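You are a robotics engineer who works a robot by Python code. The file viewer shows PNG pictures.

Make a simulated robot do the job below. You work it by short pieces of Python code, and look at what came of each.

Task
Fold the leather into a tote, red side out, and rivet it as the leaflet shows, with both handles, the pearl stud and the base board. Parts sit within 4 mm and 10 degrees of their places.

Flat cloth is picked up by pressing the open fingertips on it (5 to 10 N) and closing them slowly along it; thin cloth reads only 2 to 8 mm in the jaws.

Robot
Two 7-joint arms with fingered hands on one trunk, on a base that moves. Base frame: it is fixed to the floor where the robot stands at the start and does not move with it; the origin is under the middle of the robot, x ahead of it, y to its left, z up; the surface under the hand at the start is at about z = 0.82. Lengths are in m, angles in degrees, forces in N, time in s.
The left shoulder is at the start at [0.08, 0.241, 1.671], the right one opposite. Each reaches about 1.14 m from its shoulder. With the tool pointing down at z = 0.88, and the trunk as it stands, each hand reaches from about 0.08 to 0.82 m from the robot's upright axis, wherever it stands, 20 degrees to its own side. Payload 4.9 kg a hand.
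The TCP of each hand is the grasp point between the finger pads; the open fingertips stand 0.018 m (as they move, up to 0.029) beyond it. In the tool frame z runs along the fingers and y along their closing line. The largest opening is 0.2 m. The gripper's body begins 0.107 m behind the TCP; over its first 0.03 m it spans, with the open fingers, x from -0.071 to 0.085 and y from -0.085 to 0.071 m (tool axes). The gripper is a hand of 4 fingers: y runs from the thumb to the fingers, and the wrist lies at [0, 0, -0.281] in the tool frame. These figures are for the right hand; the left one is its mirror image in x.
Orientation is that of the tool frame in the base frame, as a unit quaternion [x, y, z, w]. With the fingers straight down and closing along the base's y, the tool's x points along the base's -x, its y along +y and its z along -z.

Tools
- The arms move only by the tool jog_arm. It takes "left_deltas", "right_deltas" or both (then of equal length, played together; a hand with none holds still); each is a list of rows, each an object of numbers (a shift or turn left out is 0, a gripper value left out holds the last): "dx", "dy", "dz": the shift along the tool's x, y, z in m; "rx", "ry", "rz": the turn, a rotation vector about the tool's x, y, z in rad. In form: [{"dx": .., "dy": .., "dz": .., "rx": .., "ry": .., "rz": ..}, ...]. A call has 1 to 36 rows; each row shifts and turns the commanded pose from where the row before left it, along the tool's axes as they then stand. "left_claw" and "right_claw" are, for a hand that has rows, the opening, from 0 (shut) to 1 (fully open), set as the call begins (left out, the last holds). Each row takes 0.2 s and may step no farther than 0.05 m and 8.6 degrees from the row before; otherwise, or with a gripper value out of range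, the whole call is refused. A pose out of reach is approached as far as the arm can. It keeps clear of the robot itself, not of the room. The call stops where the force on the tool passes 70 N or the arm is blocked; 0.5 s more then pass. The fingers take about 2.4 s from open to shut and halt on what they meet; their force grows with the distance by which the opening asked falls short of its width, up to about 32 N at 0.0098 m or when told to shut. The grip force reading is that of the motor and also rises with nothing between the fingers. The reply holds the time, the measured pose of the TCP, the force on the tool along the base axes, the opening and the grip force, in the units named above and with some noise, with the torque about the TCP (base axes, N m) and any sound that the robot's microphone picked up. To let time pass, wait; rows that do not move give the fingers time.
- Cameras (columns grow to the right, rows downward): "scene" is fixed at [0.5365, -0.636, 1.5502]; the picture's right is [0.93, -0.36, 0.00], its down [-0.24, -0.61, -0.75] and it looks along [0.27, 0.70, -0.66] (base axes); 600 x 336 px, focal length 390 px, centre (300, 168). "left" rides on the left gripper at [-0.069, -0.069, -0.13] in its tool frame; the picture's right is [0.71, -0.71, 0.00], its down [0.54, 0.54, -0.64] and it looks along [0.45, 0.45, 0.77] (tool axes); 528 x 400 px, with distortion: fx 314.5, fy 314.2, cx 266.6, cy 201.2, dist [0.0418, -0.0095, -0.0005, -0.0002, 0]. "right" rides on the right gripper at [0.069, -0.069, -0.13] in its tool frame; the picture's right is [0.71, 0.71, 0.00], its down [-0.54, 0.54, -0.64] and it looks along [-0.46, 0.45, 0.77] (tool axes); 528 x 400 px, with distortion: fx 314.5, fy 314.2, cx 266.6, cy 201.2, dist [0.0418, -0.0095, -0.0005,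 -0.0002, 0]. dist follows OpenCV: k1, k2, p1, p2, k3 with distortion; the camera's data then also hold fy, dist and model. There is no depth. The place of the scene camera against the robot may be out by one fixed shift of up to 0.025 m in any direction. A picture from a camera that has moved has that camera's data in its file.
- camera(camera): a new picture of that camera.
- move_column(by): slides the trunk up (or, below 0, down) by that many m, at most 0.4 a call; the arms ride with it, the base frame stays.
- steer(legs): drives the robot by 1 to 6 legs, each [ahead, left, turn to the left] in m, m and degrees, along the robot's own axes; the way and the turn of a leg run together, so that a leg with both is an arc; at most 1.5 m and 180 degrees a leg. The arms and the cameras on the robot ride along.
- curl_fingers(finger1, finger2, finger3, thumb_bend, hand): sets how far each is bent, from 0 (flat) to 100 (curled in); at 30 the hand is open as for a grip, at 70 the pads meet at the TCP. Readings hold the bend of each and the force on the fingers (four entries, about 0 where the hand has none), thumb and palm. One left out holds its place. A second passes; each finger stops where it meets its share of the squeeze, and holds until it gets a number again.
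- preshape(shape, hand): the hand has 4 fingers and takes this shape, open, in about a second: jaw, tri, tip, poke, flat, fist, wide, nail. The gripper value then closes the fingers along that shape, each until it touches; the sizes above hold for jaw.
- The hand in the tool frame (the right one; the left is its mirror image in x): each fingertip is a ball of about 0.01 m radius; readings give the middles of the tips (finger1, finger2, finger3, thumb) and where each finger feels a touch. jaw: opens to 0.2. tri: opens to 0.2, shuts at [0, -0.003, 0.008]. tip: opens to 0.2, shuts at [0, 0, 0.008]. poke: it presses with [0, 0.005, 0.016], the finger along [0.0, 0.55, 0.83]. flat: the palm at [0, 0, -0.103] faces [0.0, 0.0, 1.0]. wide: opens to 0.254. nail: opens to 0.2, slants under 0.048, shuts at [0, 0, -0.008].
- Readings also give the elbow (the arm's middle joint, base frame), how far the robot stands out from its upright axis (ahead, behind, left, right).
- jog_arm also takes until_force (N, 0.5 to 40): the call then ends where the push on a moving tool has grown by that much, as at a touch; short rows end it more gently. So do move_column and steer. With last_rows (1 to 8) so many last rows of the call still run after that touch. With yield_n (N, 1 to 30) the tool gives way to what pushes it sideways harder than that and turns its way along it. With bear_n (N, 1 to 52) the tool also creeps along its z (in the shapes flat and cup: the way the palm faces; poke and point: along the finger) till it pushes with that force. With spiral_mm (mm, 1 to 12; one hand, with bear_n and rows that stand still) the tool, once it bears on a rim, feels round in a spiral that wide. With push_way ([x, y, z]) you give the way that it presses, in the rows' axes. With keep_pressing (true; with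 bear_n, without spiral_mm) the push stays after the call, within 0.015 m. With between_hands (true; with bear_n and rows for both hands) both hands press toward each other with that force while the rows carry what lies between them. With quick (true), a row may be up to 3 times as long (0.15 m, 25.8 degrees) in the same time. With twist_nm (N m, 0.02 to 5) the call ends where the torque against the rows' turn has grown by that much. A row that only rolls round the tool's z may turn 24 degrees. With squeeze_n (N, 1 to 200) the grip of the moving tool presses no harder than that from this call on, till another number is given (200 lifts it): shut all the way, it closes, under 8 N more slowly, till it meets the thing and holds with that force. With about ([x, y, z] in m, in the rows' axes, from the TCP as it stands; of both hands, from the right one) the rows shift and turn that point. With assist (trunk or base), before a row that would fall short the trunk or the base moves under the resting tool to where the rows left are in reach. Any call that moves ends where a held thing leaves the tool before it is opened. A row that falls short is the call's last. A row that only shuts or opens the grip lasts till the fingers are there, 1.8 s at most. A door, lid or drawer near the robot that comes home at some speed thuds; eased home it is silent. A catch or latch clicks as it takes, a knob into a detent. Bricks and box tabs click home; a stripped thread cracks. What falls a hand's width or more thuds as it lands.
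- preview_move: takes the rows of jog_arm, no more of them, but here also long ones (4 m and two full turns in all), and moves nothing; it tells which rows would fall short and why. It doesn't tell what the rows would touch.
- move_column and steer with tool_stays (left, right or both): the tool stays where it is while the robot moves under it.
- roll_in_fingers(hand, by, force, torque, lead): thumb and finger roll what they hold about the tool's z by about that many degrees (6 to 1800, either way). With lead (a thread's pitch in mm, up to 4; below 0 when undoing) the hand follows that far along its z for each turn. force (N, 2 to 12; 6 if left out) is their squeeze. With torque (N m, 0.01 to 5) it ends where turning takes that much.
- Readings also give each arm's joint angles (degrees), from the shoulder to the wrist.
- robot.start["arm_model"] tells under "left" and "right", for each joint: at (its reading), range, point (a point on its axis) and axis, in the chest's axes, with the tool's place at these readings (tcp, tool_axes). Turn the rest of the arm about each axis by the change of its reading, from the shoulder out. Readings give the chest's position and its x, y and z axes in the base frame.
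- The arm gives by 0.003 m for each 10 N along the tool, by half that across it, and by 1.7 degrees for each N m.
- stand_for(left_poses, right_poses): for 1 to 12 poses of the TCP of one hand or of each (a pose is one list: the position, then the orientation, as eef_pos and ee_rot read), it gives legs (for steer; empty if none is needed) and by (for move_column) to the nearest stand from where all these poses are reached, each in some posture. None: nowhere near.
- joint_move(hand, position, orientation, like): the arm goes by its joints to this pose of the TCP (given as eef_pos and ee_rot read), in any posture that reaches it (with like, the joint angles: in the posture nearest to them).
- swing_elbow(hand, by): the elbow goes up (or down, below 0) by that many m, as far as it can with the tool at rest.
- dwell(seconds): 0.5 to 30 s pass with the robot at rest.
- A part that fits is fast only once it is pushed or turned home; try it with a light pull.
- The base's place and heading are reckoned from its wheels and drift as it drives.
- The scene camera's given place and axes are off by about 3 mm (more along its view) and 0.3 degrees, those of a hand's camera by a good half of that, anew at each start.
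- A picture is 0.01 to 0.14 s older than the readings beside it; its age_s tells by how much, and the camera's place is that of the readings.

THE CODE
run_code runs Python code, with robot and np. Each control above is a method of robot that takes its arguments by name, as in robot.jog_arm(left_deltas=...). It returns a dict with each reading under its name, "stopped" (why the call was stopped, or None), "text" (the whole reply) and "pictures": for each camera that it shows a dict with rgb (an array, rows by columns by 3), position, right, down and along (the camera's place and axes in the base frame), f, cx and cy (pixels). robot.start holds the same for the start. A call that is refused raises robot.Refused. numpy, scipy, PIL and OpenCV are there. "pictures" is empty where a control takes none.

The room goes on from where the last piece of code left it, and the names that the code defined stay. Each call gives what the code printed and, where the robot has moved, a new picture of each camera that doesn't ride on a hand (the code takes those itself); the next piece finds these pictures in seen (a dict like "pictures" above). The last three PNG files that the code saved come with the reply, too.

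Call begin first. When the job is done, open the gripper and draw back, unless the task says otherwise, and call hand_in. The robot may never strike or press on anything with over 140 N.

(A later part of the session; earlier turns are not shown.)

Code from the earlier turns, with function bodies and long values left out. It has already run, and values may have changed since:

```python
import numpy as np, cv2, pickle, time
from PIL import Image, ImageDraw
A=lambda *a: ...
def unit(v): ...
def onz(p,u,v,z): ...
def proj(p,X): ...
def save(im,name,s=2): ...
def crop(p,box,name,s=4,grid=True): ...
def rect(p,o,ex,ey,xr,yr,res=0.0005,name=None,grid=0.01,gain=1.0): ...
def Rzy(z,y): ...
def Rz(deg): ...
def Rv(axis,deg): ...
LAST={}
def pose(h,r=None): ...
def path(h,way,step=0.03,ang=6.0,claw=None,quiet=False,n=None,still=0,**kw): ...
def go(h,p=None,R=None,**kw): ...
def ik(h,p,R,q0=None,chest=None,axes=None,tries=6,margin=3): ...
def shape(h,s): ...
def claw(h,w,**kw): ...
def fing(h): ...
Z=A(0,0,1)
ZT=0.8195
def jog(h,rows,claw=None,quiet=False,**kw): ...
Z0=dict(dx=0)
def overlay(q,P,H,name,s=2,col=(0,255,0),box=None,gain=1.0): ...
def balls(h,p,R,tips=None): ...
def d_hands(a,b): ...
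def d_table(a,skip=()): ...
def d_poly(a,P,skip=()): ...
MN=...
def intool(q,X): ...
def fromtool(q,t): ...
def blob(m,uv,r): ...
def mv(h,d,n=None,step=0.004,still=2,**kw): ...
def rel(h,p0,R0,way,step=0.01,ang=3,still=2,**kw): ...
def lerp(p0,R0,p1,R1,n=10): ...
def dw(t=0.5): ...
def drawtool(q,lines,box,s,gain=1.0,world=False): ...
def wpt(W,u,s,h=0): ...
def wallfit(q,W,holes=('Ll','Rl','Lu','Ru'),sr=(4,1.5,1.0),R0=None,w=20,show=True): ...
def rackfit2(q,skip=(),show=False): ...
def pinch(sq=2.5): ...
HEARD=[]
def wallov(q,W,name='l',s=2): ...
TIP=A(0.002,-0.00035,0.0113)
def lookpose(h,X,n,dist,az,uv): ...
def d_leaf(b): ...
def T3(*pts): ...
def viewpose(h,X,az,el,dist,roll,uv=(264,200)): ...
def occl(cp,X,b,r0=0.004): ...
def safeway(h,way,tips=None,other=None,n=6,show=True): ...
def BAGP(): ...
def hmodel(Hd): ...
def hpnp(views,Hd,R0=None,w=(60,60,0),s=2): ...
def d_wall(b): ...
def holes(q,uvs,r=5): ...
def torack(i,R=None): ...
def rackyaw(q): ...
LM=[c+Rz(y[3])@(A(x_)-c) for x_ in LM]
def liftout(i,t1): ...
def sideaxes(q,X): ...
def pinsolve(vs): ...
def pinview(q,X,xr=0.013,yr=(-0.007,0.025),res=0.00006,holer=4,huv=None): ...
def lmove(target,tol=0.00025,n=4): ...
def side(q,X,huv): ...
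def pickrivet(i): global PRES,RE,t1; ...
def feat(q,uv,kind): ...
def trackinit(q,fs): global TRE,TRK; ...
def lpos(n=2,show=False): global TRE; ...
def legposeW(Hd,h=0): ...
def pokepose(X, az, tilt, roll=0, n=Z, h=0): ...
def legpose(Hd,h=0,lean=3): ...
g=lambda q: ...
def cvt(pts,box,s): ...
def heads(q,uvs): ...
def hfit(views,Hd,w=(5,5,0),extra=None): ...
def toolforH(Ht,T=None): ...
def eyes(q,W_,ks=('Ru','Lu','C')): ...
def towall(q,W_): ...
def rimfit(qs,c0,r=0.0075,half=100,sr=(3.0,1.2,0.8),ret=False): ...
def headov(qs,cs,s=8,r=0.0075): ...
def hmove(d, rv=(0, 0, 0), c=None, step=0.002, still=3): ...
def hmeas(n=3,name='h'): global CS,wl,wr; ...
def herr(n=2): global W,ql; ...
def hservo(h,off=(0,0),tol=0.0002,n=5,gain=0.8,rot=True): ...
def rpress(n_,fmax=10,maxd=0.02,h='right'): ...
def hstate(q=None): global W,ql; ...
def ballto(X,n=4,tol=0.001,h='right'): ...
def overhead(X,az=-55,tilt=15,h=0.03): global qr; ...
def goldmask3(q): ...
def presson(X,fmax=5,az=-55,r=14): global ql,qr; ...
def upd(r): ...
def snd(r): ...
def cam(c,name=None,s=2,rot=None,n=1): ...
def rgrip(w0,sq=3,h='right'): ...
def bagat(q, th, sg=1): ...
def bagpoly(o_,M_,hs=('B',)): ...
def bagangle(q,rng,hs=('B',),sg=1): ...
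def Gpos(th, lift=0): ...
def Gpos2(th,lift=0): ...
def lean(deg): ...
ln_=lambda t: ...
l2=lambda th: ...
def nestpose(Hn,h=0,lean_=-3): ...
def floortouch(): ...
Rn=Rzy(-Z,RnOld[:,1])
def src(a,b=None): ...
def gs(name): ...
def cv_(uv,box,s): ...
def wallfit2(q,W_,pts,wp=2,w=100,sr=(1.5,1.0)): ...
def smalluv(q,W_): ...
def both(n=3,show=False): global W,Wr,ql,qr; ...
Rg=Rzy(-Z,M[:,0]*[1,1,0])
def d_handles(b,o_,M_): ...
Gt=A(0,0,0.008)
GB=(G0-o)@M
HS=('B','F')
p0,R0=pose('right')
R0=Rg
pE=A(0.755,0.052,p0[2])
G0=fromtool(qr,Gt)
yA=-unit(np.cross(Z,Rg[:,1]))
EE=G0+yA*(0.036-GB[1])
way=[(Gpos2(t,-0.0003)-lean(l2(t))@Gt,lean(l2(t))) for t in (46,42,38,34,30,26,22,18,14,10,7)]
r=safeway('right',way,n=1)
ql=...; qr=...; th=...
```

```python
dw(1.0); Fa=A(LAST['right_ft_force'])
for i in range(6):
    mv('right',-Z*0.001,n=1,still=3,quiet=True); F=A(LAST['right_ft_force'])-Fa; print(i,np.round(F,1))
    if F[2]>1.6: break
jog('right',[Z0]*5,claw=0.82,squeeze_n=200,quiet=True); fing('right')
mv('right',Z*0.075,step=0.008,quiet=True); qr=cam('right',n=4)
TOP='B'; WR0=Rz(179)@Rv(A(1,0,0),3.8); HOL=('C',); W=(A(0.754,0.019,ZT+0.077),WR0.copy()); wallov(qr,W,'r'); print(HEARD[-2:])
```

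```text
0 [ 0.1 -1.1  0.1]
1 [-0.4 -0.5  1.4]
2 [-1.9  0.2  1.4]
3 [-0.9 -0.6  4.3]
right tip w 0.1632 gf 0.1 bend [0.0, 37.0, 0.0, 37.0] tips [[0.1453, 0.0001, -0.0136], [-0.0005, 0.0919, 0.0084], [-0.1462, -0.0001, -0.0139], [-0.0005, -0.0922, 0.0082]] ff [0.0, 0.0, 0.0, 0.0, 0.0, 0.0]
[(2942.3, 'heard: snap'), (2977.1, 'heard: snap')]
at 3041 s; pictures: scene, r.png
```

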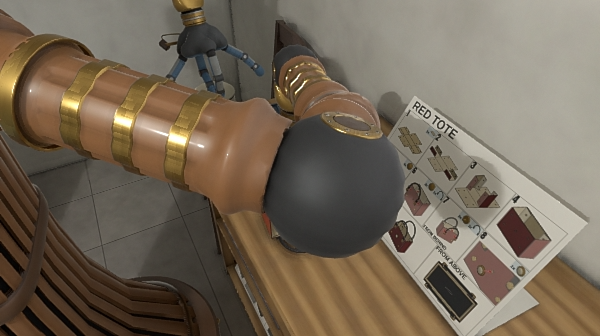

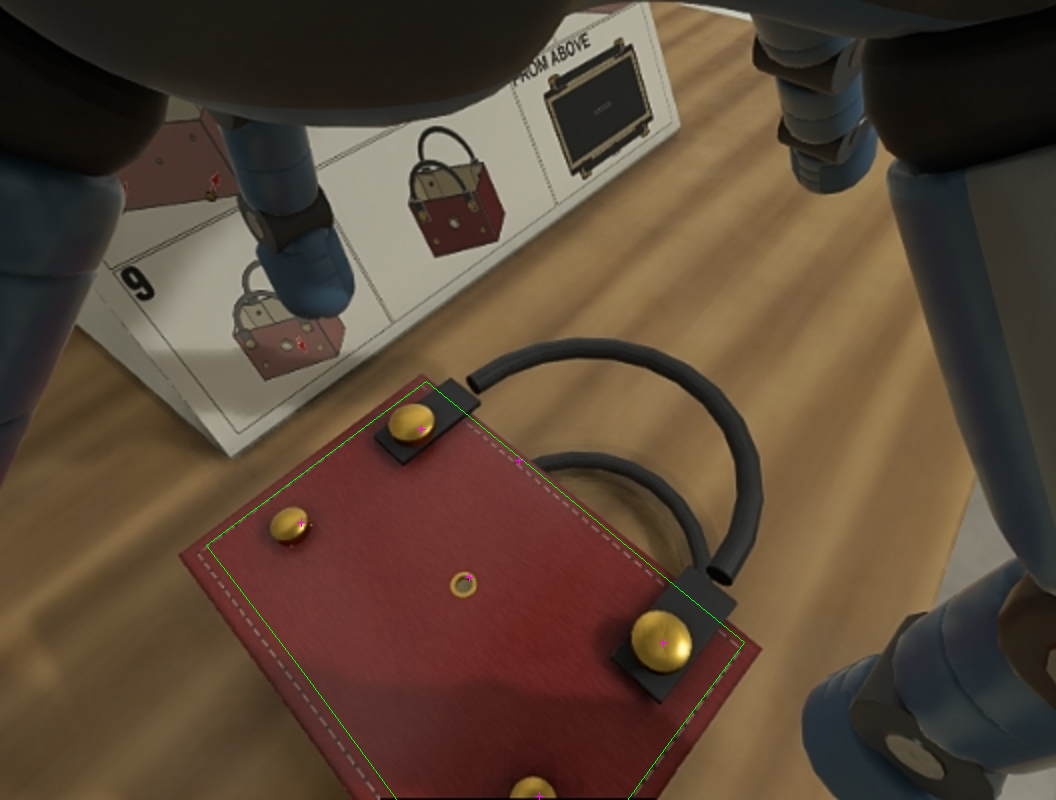

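```python
W=wallfit(qr,W,HOL,sr=(5,2,1.0),R0=WR0,w=10); WR0=W[1].copy(); Wr=(W[0].copy(),W[1].copy()); print(W, wpt(W,0,52))
for n_ in ['torack','pickrivet','servo2','rackfit2','pinch','feat','viewpose','safeway']: gs(n_)
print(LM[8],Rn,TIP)
```

```text
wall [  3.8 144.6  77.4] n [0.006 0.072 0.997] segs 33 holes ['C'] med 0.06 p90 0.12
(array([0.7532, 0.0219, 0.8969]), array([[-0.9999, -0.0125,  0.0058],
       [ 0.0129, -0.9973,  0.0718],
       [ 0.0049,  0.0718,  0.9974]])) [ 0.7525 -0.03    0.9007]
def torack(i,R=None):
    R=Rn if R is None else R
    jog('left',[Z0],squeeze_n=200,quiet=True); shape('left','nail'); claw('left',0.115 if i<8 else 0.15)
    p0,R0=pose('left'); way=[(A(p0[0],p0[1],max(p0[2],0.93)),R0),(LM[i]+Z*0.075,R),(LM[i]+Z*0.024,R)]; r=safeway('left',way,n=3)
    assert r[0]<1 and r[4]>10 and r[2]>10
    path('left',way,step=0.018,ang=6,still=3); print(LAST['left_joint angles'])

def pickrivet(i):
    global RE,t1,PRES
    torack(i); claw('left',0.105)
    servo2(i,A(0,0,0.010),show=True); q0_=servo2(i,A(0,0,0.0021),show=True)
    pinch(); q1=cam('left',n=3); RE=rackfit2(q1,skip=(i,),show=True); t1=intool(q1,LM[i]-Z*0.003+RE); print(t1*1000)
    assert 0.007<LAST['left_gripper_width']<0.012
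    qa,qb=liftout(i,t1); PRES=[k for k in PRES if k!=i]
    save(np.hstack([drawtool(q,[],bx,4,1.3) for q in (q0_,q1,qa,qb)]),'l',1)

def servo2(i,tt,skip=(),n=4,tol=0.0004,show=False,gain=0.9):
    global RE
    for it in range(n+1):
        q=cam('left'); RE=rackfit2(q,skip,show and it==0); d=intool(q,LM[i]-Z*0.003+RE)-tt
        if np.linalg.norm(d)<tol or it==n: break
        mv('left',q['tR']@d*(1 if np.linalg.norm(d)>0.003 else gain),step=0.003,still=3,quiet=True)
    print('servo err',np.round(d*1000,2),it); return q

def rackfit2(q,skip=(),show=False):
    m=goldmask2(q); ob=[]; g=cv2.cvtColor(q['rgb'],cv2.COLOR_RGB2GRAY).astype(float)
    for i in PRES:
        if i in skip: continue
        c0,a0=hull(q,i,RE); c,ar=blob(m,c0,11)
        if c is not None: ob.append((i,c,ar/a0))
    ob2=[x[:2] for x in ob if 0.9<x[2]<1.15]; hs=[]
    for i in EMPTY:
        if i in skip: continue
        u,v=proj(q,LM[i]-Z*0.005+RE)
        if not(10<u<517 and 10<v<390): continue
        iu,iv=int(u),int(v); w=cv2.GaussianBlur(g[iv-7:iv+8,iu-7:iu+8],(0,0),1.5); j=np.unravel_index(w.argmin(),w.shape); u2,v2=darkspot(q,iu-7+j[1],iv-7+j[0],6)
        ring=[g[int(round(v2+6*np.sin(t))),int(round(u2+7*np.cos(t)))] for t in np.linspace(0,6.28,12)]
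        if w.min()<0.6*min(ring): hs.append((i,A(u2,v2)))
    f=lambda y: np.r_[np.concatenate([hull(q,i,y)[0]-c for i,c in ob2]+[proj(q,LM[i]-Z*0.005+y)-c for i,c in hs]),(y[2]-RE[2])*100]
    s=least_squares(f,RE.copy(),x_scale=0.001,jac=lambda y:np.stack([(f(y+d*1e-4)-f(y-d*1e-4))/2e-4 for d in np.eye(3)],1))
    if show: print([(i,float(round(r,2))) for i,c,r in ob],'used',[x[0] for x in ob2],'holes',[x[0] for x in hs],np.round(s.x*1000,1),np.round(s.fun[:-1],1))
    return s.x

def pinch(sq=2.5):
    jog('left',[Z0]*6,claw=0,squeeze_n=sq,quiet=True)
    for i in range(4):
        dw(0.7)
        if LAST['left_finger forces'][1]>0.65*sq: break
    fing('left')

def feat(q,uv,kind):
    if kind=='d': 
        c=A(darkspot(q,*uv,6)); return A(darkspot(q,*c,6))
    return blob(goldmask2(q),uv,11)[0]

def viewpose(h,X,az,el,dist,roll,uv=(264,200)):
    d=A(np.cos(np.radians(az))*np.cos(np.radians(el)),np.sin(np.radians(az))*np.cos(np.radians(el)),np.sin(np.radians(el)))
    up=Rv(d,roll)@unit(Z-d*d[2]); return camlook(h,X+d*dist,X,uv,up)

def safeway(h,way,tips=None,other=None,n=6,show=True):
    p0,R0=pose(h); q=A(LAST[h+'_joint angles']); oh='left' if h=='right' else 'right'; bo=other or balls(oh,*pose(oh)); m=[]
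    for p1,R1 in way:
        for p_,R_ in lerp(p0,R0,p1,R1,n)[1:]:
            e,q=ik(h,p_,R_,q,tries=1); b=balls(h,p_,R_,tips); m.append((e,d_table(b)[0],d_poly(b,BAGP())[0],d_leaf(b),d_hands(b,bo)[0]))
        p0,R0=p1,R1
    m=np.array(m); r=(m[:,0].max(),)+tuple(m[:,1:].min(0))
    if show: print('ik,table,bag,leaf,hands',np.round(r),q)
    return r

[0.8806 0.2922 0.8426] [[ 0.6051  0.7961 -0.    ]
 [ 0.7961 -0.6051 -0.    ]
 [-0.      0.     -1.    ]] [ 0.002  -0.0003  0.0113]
at 3041 s; pictures: none, as the robot has not moved
```

```python
mv('right',Z*0.05,step=0.02,quiet=True); shape('right','fist')
p0,R0=pose('left'); go('left',A(0.80,0.45,1.05),Rzy(-Z,A(0.6,-0.8,0)),step=0.025)
XP=LM[8]-Z*0.003
for az,el,dist,roll in [(200,22,0.27,110),(215,22,0.27,110),(230,24,0.27,110),(200,20,0.27,100),(200,20,0.27,120)]:
    V=viewpose('right',XP,az,el,dist,roll,(264,335)); b=balls('right',*V); print(az,el,roll,V[0],ik('right',*V,[37,6,-84,112,-17,-59,59],tries=1),d_table(b),d_poly(b,BAGP()),d_hands(b,balls('left',LM[8],Rn)))
```

```text
left t 3045.3 p [0.7977 0.4495 1.0494] z [-0.001 -0.004 -1.   ] y [ 0.603 -0.798  0.003] F [0.5, -0.2, 0.6] w 0.1282 gf 0.1 stop: None
200 22 110 [0.8035 0.208  0.9034] (np.float64(0.0), array([ 41., -22., -59., 115.,  15., -46.,  -6.])) (45, 'th.0') (58, 'palm', 'base') (27, 'f1.0', 'cam')
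215 22 110 [0.8279 0.191  0.9034] (np.float64(0.0), array([ 42.,  -9., -57., 110.,  35., -57., -16.])) (45, 'th.0') (28, 'palm', 'B') (19, 'f2.tip', 'f1.1')
230 24 110 [0.8574 0.1825 0.9069] (np.float64(0.0), array([ 53.,  18., -81., 102.,  58., -54., -12.])) (51, 'th.0') (15, 'palm', 'base') (31, 'th.0', 'f1.2')
200 20 100 [0.7994 0.2035 0.8909] (np.float64(0.0), array([ 18., -17., -42., 112.,  18., -35.,  10.])) (33, 'th.0') (43, 'palm', 'B') (29, 'f2.2', 'f1.1')
200 20 120 [0.8028 0.2126 0.9081] (np.float64(0.0), array([ 33., -17., -56., 115.,   8., -45.,  -4.])) (46, 'th.0') (69, 'palm', 'B') (27, 'f1.0', 'cam')
at 3045 s; pictures: scene
```

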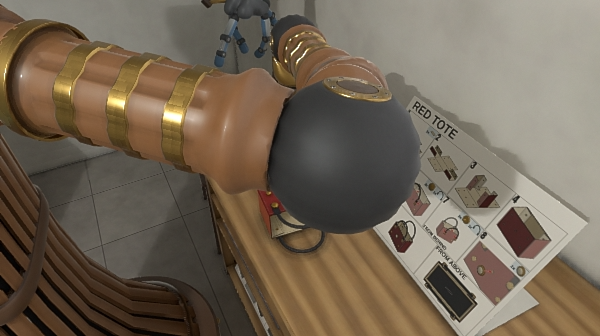

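```python
V=viewpose('right',XP,200,22,0.275,118,(264,335)); print(V[0],V[1][:,2],V[0]+V[1]@A(0,0,-0.281)); b=balls('right',*V); print(sorted(set(b[1])))
p0,R0=pose('right'); L_=lerp(p0,R0,V[0],V[1],4)
way=[(A(0.77,0.0,1.06),L_[1][1]),(A(0.78,0.1,1.06),L_[2][1]),(A(0.79,0.2,1.02),L_[3][1]),(V[0]+Z*0.04,V[1]),V]; r=safeway('right',way,n=5)
```

```text
[0.8005 0.2106 0.9119] [ 0.7049  0.5278 -0.4739] [0.6024 0.0623 1.0451]
['cam', 'f1.0', 'f1.1', 'f1.2', 'f1.tip', 'f2.0', 'f2.1', 'f2.2', 'f2.tip', 'f3.0', 'f3.1', 'f3.2', 'f3.tip', 'palm', 'th.0', 'th.1', 'th.2', 'th.tip', 'wrist']
ik,table,bag,leaf,hands [  0.  52.  71. 196. 117.] [  32.   60. -124.  116.  -17.  -59.  111.]
at 3045 s; pictures: none, as the robot has not moved
```

```python
path('right',way,step=0.02,ang=6,still=3); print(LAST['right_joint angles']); dw(0.5)
qr=cam('right',n=10); save(qr['rgb'],'r',2)
def sideim(q,X,xr=0.02,yr=(-0.02,0.015),res=0.00005,gain=1.5,grid=True):
    ex,ey,d=sideaxes(q,X); im=rect(q,X,ex,ey,(-xr,xr),yr,res,gain=gain)
    if grid:
        for y in np.arange(np.ceil(yr[0]/0.005)*0.005,yr[1]-1e-6,0.005): im[min(int((yr[1]-y)/res),im.shape[0]-1),::10]=(255,0,255) if abs(y)<1e-6 else (0,255,0)
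        for x in np.arange(np.ceil(-xr/0.005)*0.005,xr-1e-6,0.005): im[::10,int((x+xr)/res)]=(255,0,255) if abs(x)<1e-6 else (0,255,0)
    return im
save(sideim(qr,XP),'p',1.2); gs('sideaxes')
```

```text
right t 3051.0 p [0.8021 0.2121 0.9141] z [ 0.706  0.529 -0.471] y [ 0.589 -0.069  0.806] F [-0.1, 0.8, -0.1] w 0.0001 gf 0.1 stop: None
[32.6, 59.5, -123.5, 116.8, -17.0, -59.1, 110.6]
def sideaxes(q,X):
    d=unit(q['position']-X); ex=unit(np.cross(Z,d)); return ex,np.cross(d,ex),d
at 3052 s; pictures: scene, r.png, p.png
```

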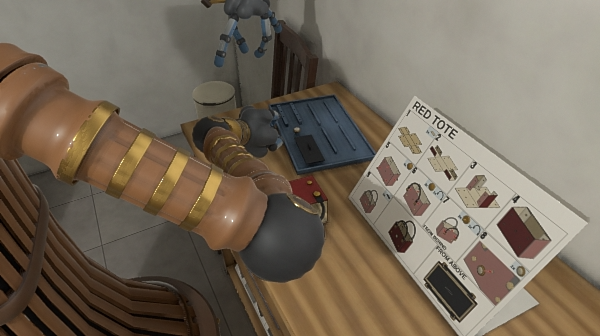

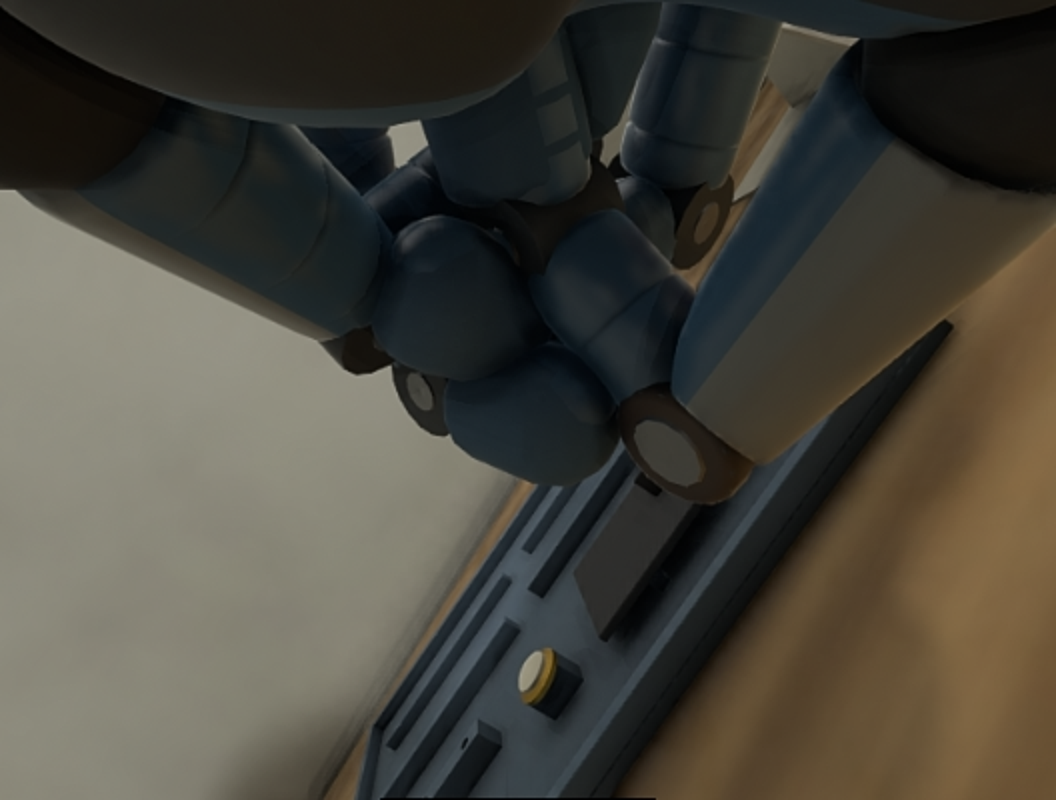

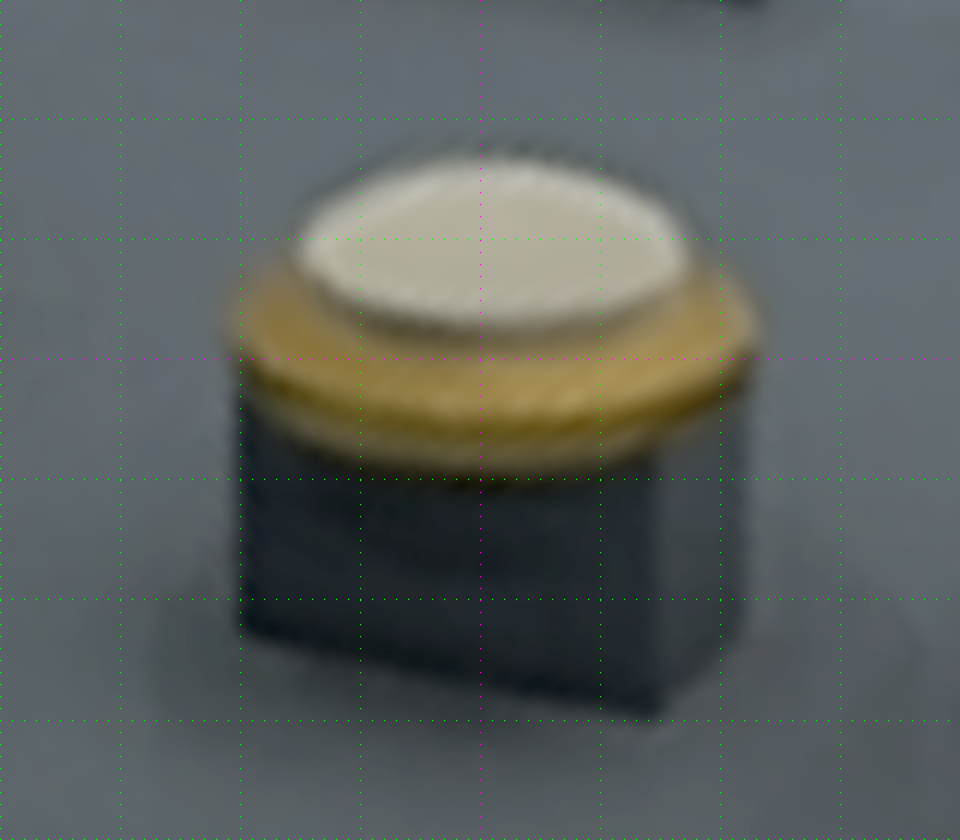

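```python
Rp=Rz(3)@Rn
jog('left',[Z0],squeeze_n=200,quiet=True); shape('left','nail'); claw('left',0.15); fing('left')
p0,R0=pose('left'); way=[(A(0.86,0.38,1.0),Rp),(LM[8]+Z*0.075,Rp),(LM[8]+Z*0.024,Rp)]; r=safeway('left',way,n=5); print(safeway('left',way+[(LM[8]-Z*0.003,Rp)],n=2))
```

```text
left nail w 0.0298 gf 0.0 bend [0.0, 71.0, 0.0, 59.0] tips [[-0.1462, 0.0008, -0.0129], [-0.0005, 0.0222, -0.0099], [0.1463, -0.0005, -0.0126], [-0.0002, -0.0232, -0.0094]] ff [0.1, 0.0, 0.0, 0.0, 0.1, 0.1]
ik,table,bag,leaf,hands [  0.  45. 137. 209.  -7.] [  42.   82. -115.   95.   79.  -66.   23.]
ik,table,bag,leaf,hands [  0.  18. 137. 202.  -5.] [  42.   79. -116.   93.   77.  -65.   23.]
(np.float64(0.0), np.float64(18.0), np.float64(137.0), np.float64(202.0), np.float64(-5.0))
at 3057 s; pictures: scene
```

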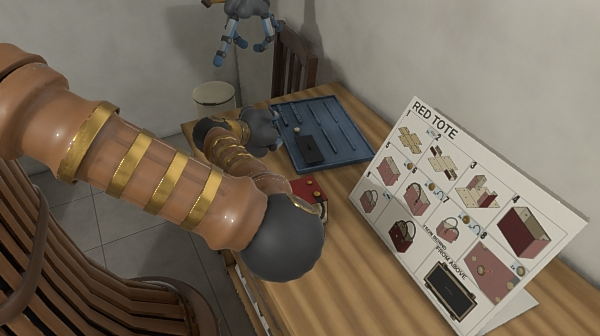

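```python
bls=[balls('left',LM[8]+Z*h,Rp) for h in (-0.003,0.02,0.04,0.06,0.08,0.11)]; res=[]
for az in (175,185,195,205,215):
  for el in (18,24):
    for dist in (0.29,0.32,0.35):
      for roll in (100,118,135):
        V=viewpose('right',XP,az,el,dist,roll,(264,335)); b=balls('right',*V); cp=V[0]+V[1]@MN['right'][0]
        m=(min(d_hands(b,x)[0] for x in bls),d_table(b)[0],d_poly(b,BAGP())[0],occl(cp,XP,bls[0]),occl(cp,XP,b))
        if min(m[:3])>20:
            e,q=ik('right',*V,LAST['right_joint angles'],tries=1)
            if e<1: res.append((dist,az,el,roll,m,q))
for x in sorted(res,key=lambda x:x[0])[:25]: print(x)
```

```text
(0.29, 175, 18, 100, (44, 33, 137, 0, 21), array([  23.,   34., -116.,  106.,  -40.,  -85.,  128.]))
(0.29, 175, 18, 118, (26, 45, 148, 0, 21), array([  15.,   41., -113.,  109.,  -28.,  -92.,  114.]))
(0.29, 175, 24, 100, (27, 53, 141, 0, 21), array([  23.,   35., -112.,  110.,  -32.,  -85.,  125.]))
(0.29, 185, 18, 100, (30, 33, 94, 3, 21), array([  33.,   40., -124.,  111.,  -38.,  -73.,  128.]))
(0.29, 185, 18, 118, (32, 45, 106, 3, 21), array([  26.,   47., -120.,  114.,  -27.,  -80.,  112.]))
(0.32, 175, 18, 100, (68, 42, 151, 0, 21), array([  23.,   33., -117.,  109.,  -42.,  -88.,  128.]))
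(0.32, 175, 18, 118, (45, 54, 155, 0, 21), array([  15.,   39., -113.,  111.,  -30.,  -95.,  112.]))
(0.32, 175, 18, 135, (24, 67, 170, 0, 21), array([   7.,   48., -110.,  111.,  -17., -102.,  102.]))
(0.32, 175, 24, 100, (52, 65, 155, 0, 21), array([  23.,   33., -113.,  113.,  -34.,  -89.,  124.]))
(0.32, 175, 24, 118, (33, 77, 158, 0, 21), array([  15.,   43., -110.,  115.,  -20.,  -96.,  111.]))
(0.32, 185, 18, 100, (57, 42, 103, 3, 21), array([  34.,   40., -127.,  115.,  -40.,  -77.,  128.]))
(0.32, 185, 18, 118, (56, 54, 116, 3, 21), array([  26.,   45., -122.,  117.,  -28.,  -84.,  111.]))
(0.32, 185, 18, 135, (30, 67, 141, 3, 21), array([  18.,   52., -118.,  118.,  -18.,  -91.,   98.]))
(0.32, 185, 24, 100, (45, 65, 109, 3, 21), array([  34.,   41., -122.,  118.,  -30.,  -78.,  123.]))
(0.32, 185, 24, 118, (45, 77, 126, 3, 21), array([  25.,   48., -118.,  120.,  -18.,  -84.,  109.]))
(0.32, 195, 18, 100, (38, 42, 54, 6, 21), array([  42.,   47., -132.,  117.,  -38.,  -63.,  129.]))
(0.32, 195, 18, 118, (36, 54, 73, 6, 21), array([  34.,   53., -128.,  120.,  -27.,  -70.,  111.]))
(0.32, 195, 18, 135, (42, 67, 99, 6, 21), array([  25.,   60., -125.,  122.,  -17.,  -78.,   99.]))
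(0.32, 195, 24, 100, (27, 65, 65, 6, 21), array([  41.,   49., -127.,  121.,  -26.,  -64.,  122.]))
(0.32, 195, 24, 118, (25, 77, 92, 6, 21), array([  32.,   57., -123.,  123.,  -15.,  -71.,  109.]))
(0.32, 195, 24, 135, (31, 90, 116, 6, 21), array([  23.,   64., -121.,  123.,   -5.,  -77.,   99.]))
(0.32, 205, 18, 118, (21, 54, 39, 9, 21), array([  46.,   54., -128.,  121.,  -25.,  -51.,  102.]))
(0.32, 205, 18, 135, (27, 67, 64, 9, 21), array([  31.,   66., -128.,  123.,  -17.,  -63.,   98.]))
(0.32, 205, 24, 100, (22, 65, 35, 9, 21), array([  46.,   56., -128.,  121.,  -23.,  -48.,  121.]))
(0.35, 175, 18, 100, (90, 51, 163, 0, 21), array([  22.,   31., -119.,  111.,  -43.,  -91.,  126.]))
at 3057 s; pictures: none, as the robot has not moved
```

```python
V=viewpose('right',XP,195,18,0.32,122,(264,335)); r=safeway('right',[V]); assert r[0]<1 and min(r[1:])>20
go('right',*V,step=0.012,ang=4,still=2)
claw('left',0.165)
way=[(A(0.87,0.36,1.0),Rp),(LM[8]+Z*0.075,Rp),(LM[8]+Z*0.024,Rp)]; r=safeway('left',way,n=5); assert r[0]<1 and r[4]>15
path('left',way,step=0.018,ang=6,still=3); fing('left'); ql=cam('left',n=4); RE=rackfit2(ql,show=True); overlay(ql,{},{str(i):LM[i]-Z*(0.005 if i<8 else 0)+RE for i in range(9)},'l',2,gain=1.4); qr=cam('right','r',2,n=3)
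```

```text
ik,table,bag,leaf,hands [  0.  55.  74. 203. 134.] [  32.   55. -127.  121.  -24.  -72.  109.]
right t 3059.0 p [0.7455 0.2069 0.921 ] z [ 0.777  0.459 -0.431] y [ 0.516 -0.071  0.854] F [0.7, -0.4, -0.6] w 0.0001 gf 0.0 stop: None
ik,table,bag,leaf,hands [  0.  44. 139. 210.  41.] [  42.   82. -115.   95.   79.  -66.   23.]
left t 3064.0 p [0.8821 0.2931 0.8688] z [ 0.001  0.003 -1.   ] y [ 0.827 -0.562 -0.001] F [-0.3, -0.4, -0.1] w 0.0334 gf 0.0 stop: None
left nail w 0.0334 gf 0.0 bend [0.0, 69.0, 0.0, 58.0] tips [[-0.1439, 0.0003, -0.0113], [0.0001, 0.0263, -0.0088], [0.1444, 0.0002, -0.0106], [-0.0008, -0.0269, -0.0079]] ff [0.0, 0.0, 0.0, 0.0, 0.0, 0.0]
[] used [] holes [6, 7] [ 0.2 -1.2  2.6] [ 0.   0.1 -0.  -0.1]
at 3064 s; pictures: scene, l.png, r.png
```

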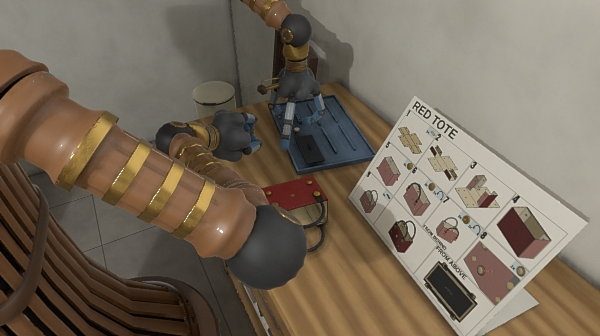

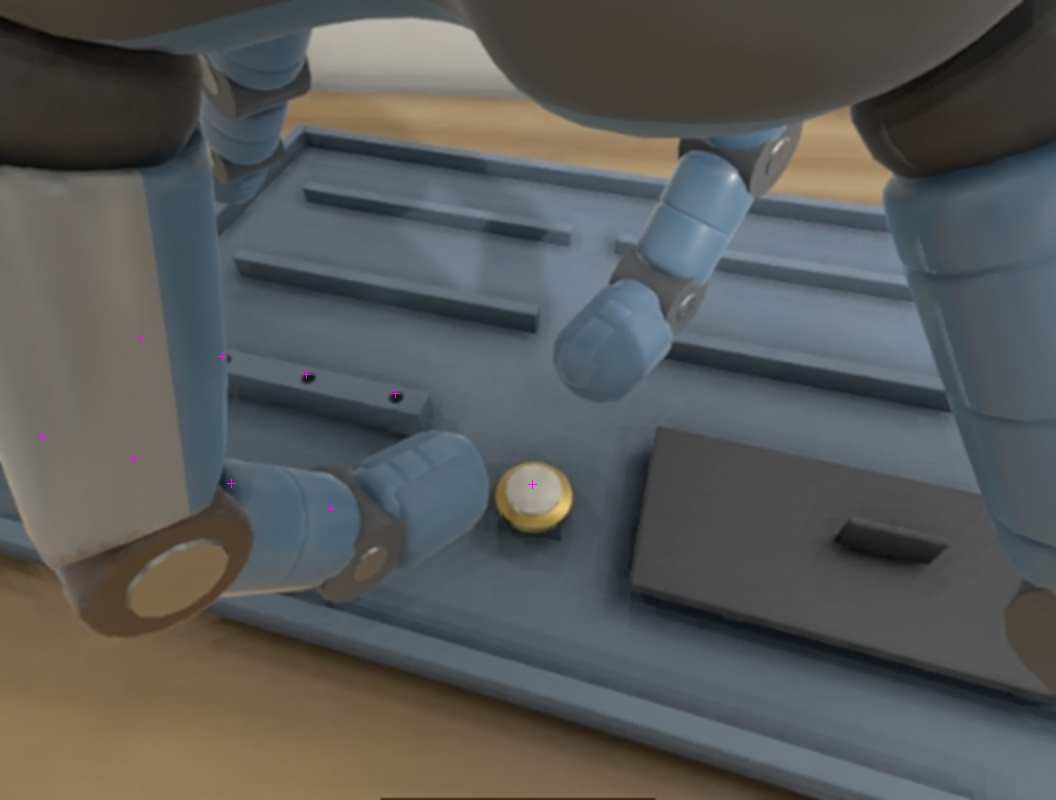

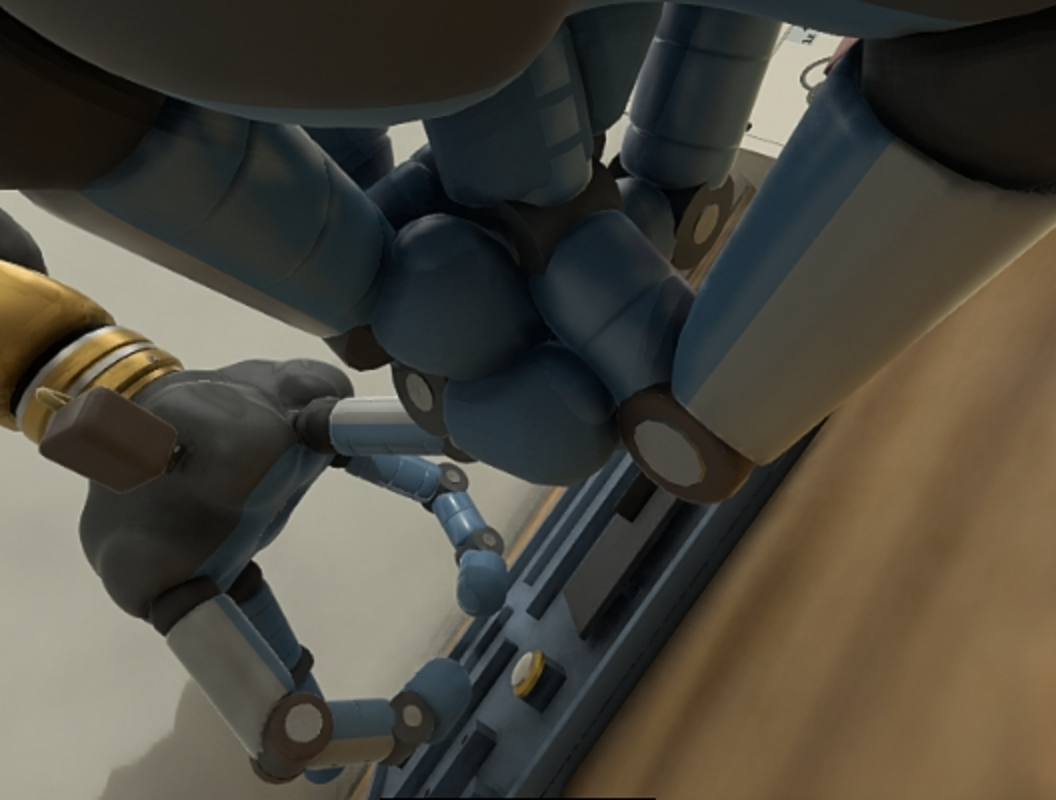

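```python
TH=np.linspace(0,6.283,40,endpoint=False)[:,None]; RING=np.cos(TH)*A(1,0,0)+np.sin(TH)*A(0,1,0)
def pearlpts(X,Rm=np.eye(3)):   # X = centre of the disc's underside
    return X+np.concatenate([0.011*RING,0.011*RING+Z*0.003,0.0082*RING+Z*0.0066,[Z*0.008]])@Rm.T
def polyc(uv):
    h_=cv2.convexHull(uv.astype(np.float32)); m=cv2.moments(h_); return A(m['m10'],m['m01'])/m['m00'],m['m00']
def pmask(q):
    c=q['rgb'].astype(float)+1; return np.clip((c[...,0]/c[...,2]-0.84)/0.16,0,1)*np.clip((c[...,0]-45)/25,0,1)
def pearlfit(q,X,show=False):
    c,ar=blob(pmask(q),polyc(proj(q,pearlpts(X)))[0],16); X=X.copy()
    for i in range(3):
        c0,a0=polyc(proj(q,pearlpts(X))); X+=onz(q,*c,X[2]+0.003)-onz(q,*c0,X[2]+0.003)
    if show: print('pearl',X,'area ratio',round(ar/a0,3))
    return X
zr=LM[7][2]-0.005+RE[2]; XPl=pearlfit(ql,A(LM[8][0],LM[8][1],zr+0.0003),True); print(zr,LM[7],intool(ql,XPl)*1000)
DP=XPl-(LM[8]+RE)   # pearl underside relative to the rack registration
print(DP*1000)
save(np.hstack([drawtool(ql,[pearlpts(XPl)[::2]],(227,208,307,288),9,1.3,world=True),np.array(Image.fromarray((pmask(ql)*255).astype(np.uint8)).crop((227,208,307,288)).resize((720,720)).convert('RGB'))]),'l',1)
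```

```text
pearl [0.8804 0.2902 0.8392] area ratio 0.97
0.838881011520727 [0.9108 0.3434 0.8413] [-3.8221 -0.578  29.9731]
[-0.3507 -0.7335 -6.0647]
at 3064 s; pictures: l.png
```

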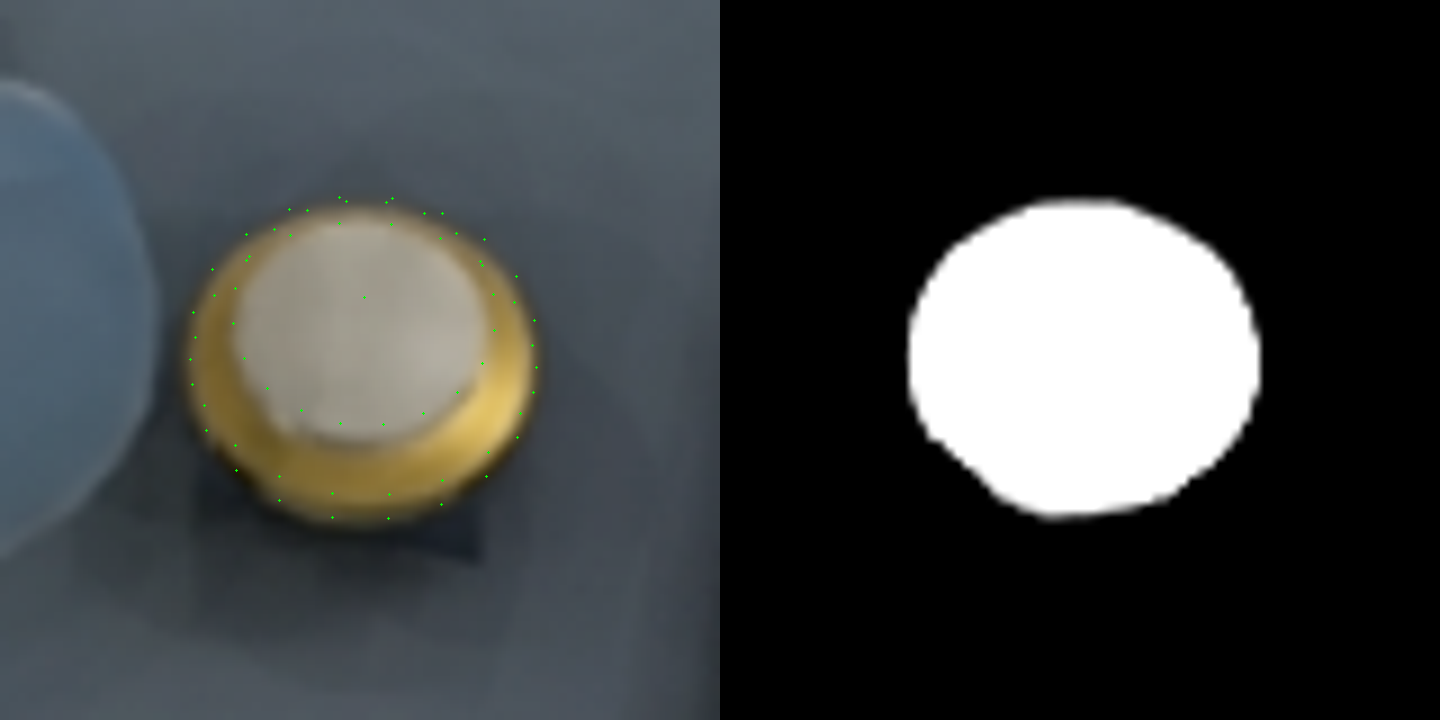

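```python
def pearlpts(X,Rm=np.eye(3)):   # X = centre of the disc's underside
    return X+np.concatenate([0.011*RING+Z*0.0022,0.011*RING+Z*0.003,0.0082*RING+Z*0.0058,[Z*0.007]])@Rm.T
XPl=pearlfit(ql,XPl,True); DP=XPl-(LM[8]+RE); print(DP*1000)
def pservo(tt,n=4,tol=0.0004,gain=0.85,show=False):
    global RE
    for it in range(n+1):
        q=cam('left',n=2); RE=rackfit2(q,(),show and it==0); d=intool(q,LM[8]+RE+DP)-tt
        if np.linalg.norm(d)<tol or it==n: break
        mv('left',q['tR']@d*(1 if np.linalg.norm(d)>0.003 else gain),step=0.003,still=3,quiet=True)
    print('servo err',np.round(d*1000,2),it,LAST['left_finger forces']); return q
q=pservo(A(0,0,0.012),show=True); X_=pearlfit(q,LM[8]+RE+DP,True); print((X_-LM[8]-RE-DP)*1000)
qr=cam('right',n=4); i1=sideim(qr,XP,xr=0.04,yr=(-0.02,0.03),res=0.0001)
q=pservo(A(0,0,0.004),show=True); qr=cam('right',n=4); i2=sideim(qr,XP,xr=0.04,yr=(-0.02,0.03),res=0.0001)
save(np.vstack([i1,i2]),'p',1.2); save(drawtool(q,[pearlpts(LM[8]+RE+DP)[::2]],(150,120,370,300),5,1.3,world=True),'l',1)
```

```text
pearl [0.8798 0.2901 0.8392] area ratio 1.029
[-0.9633 -0.8283 -6.0647]
[] used [] holes [6, 7] [ 0.1 -1.3  2.7] [-0.   0.1  0.  -0.1]
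servo err [-0.54  0.23  0.43] 4 [0.0, 0.0, 0.1, 0.0, 0.0, 0.0]
pearl [0.8811 0.2905 0.8382] area ratio 1.018
[-0.4129 -0.0704 -0.    ]
[] used [] holes [6, 7] [ 1.9 -0.7  1.6] [-0.   0.1  0.  -0.1]
servo err [0.67 0.26 0.92] 4 [0.0, 0.0, 0.1, 0.0, 0.0, 0.0]
at 3076 s; pictures: scene, p.png, l.png
```

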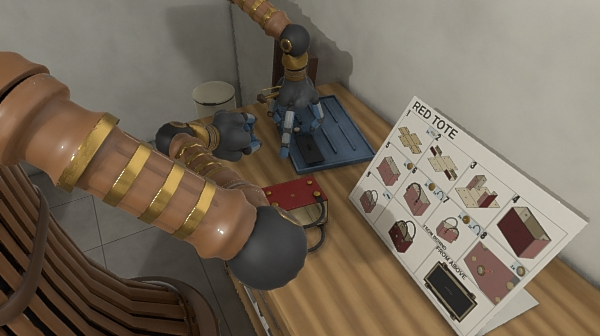

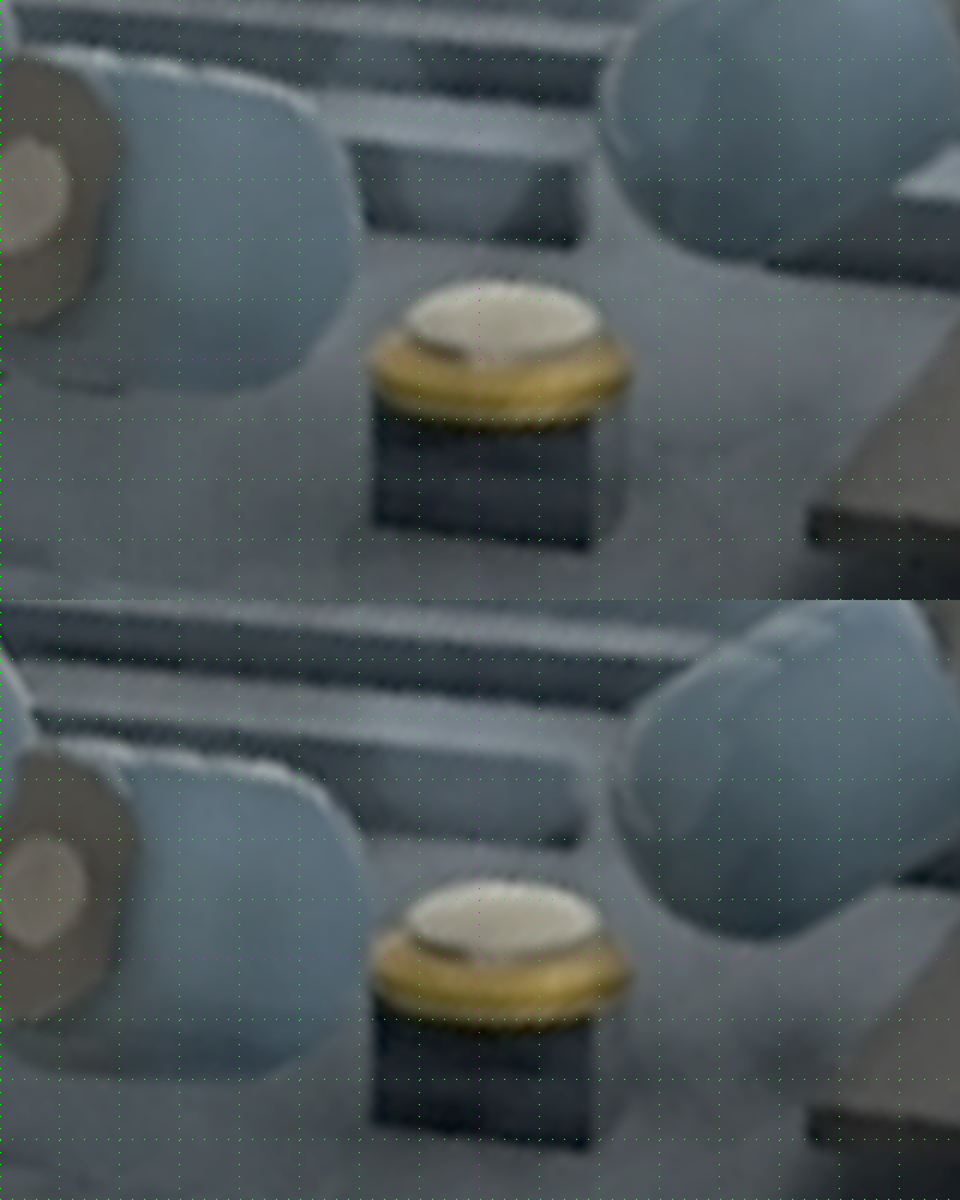

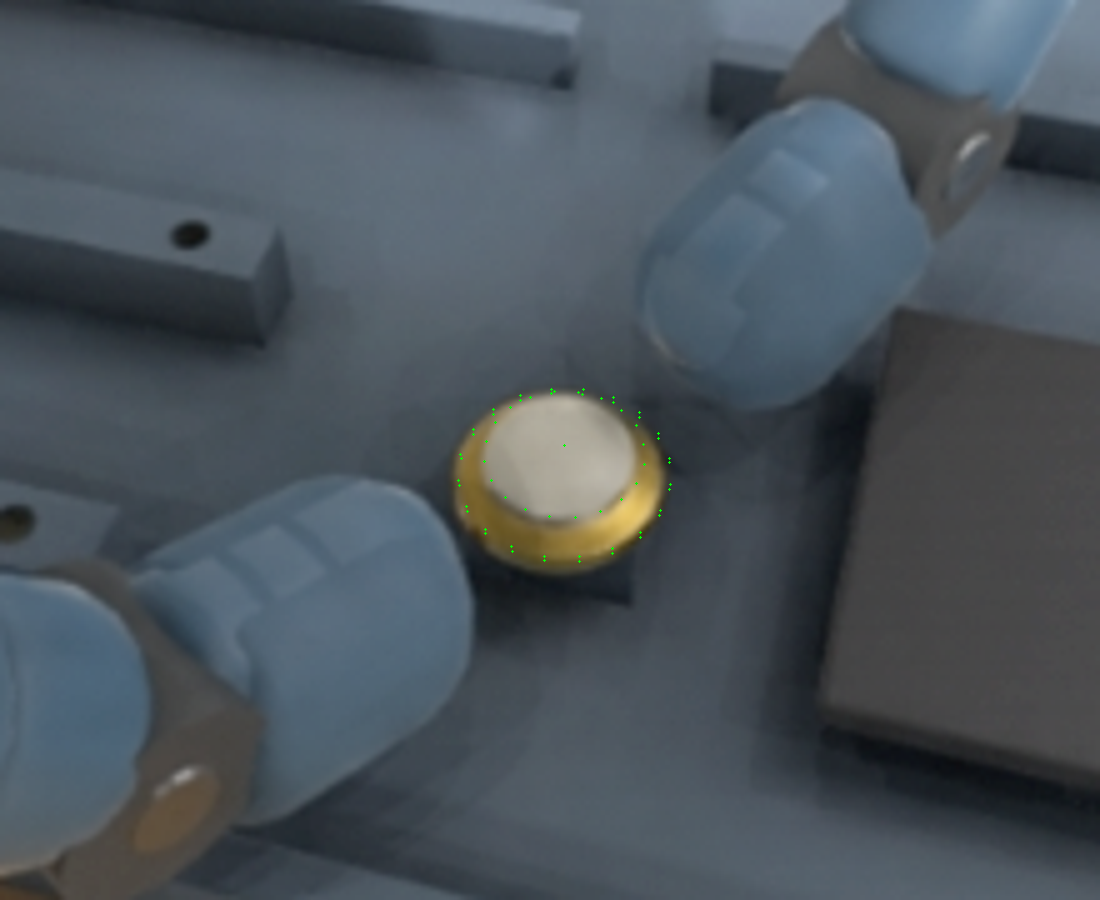

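```python
X_=pearlfit(q,LM[8]+RE+DP,True); DP=X_-LM[8]-RE
q=pservo(A(0.0005,0,0.0035),n=3,gain=0.7); claw('left',0.135); q0_=cam('left',n=2); print(intool(q0_,pearlfit(q0_,LM[8]+RE+DP))*1000)
pinch(2.5); q1=cam('left',n=3); qr=cam('right',n=4)
save(sideim(qr,XP,xr=0.04,yr=(-0.02,0.03),res=0.0001),'p',1.2); save(np.hstack([drawtool(q_,[],(190,140,340,280),5,1.3) for q_ in (q0_,q1)]),'l',1)
```

```text
pearl [0.879  0.2903 0.8391] area ratio 0.999
servo err [-0.15 -0.62 -0.59] 3 [0.0, 0.0, 0.1, 0.0, 0.0, 0.1]
[ 0.6627 -0.2345  2.9122]
left nail w 0.0062 gf 2.5 bend [14.0, 73.0, 12.0, 63.0] tips [[-0.1339, 0.0001, -0.0035], [0.0001, 0.015, -0.007], [0.1348, 0.0001, -0.0041], [0.0006, -0.0148, -0.0069]] ff [0.1, 6.8, 0.1, 0.0, 4.5, 0.0]
at 3084 s; pictures: scene, p.png, l.png
```

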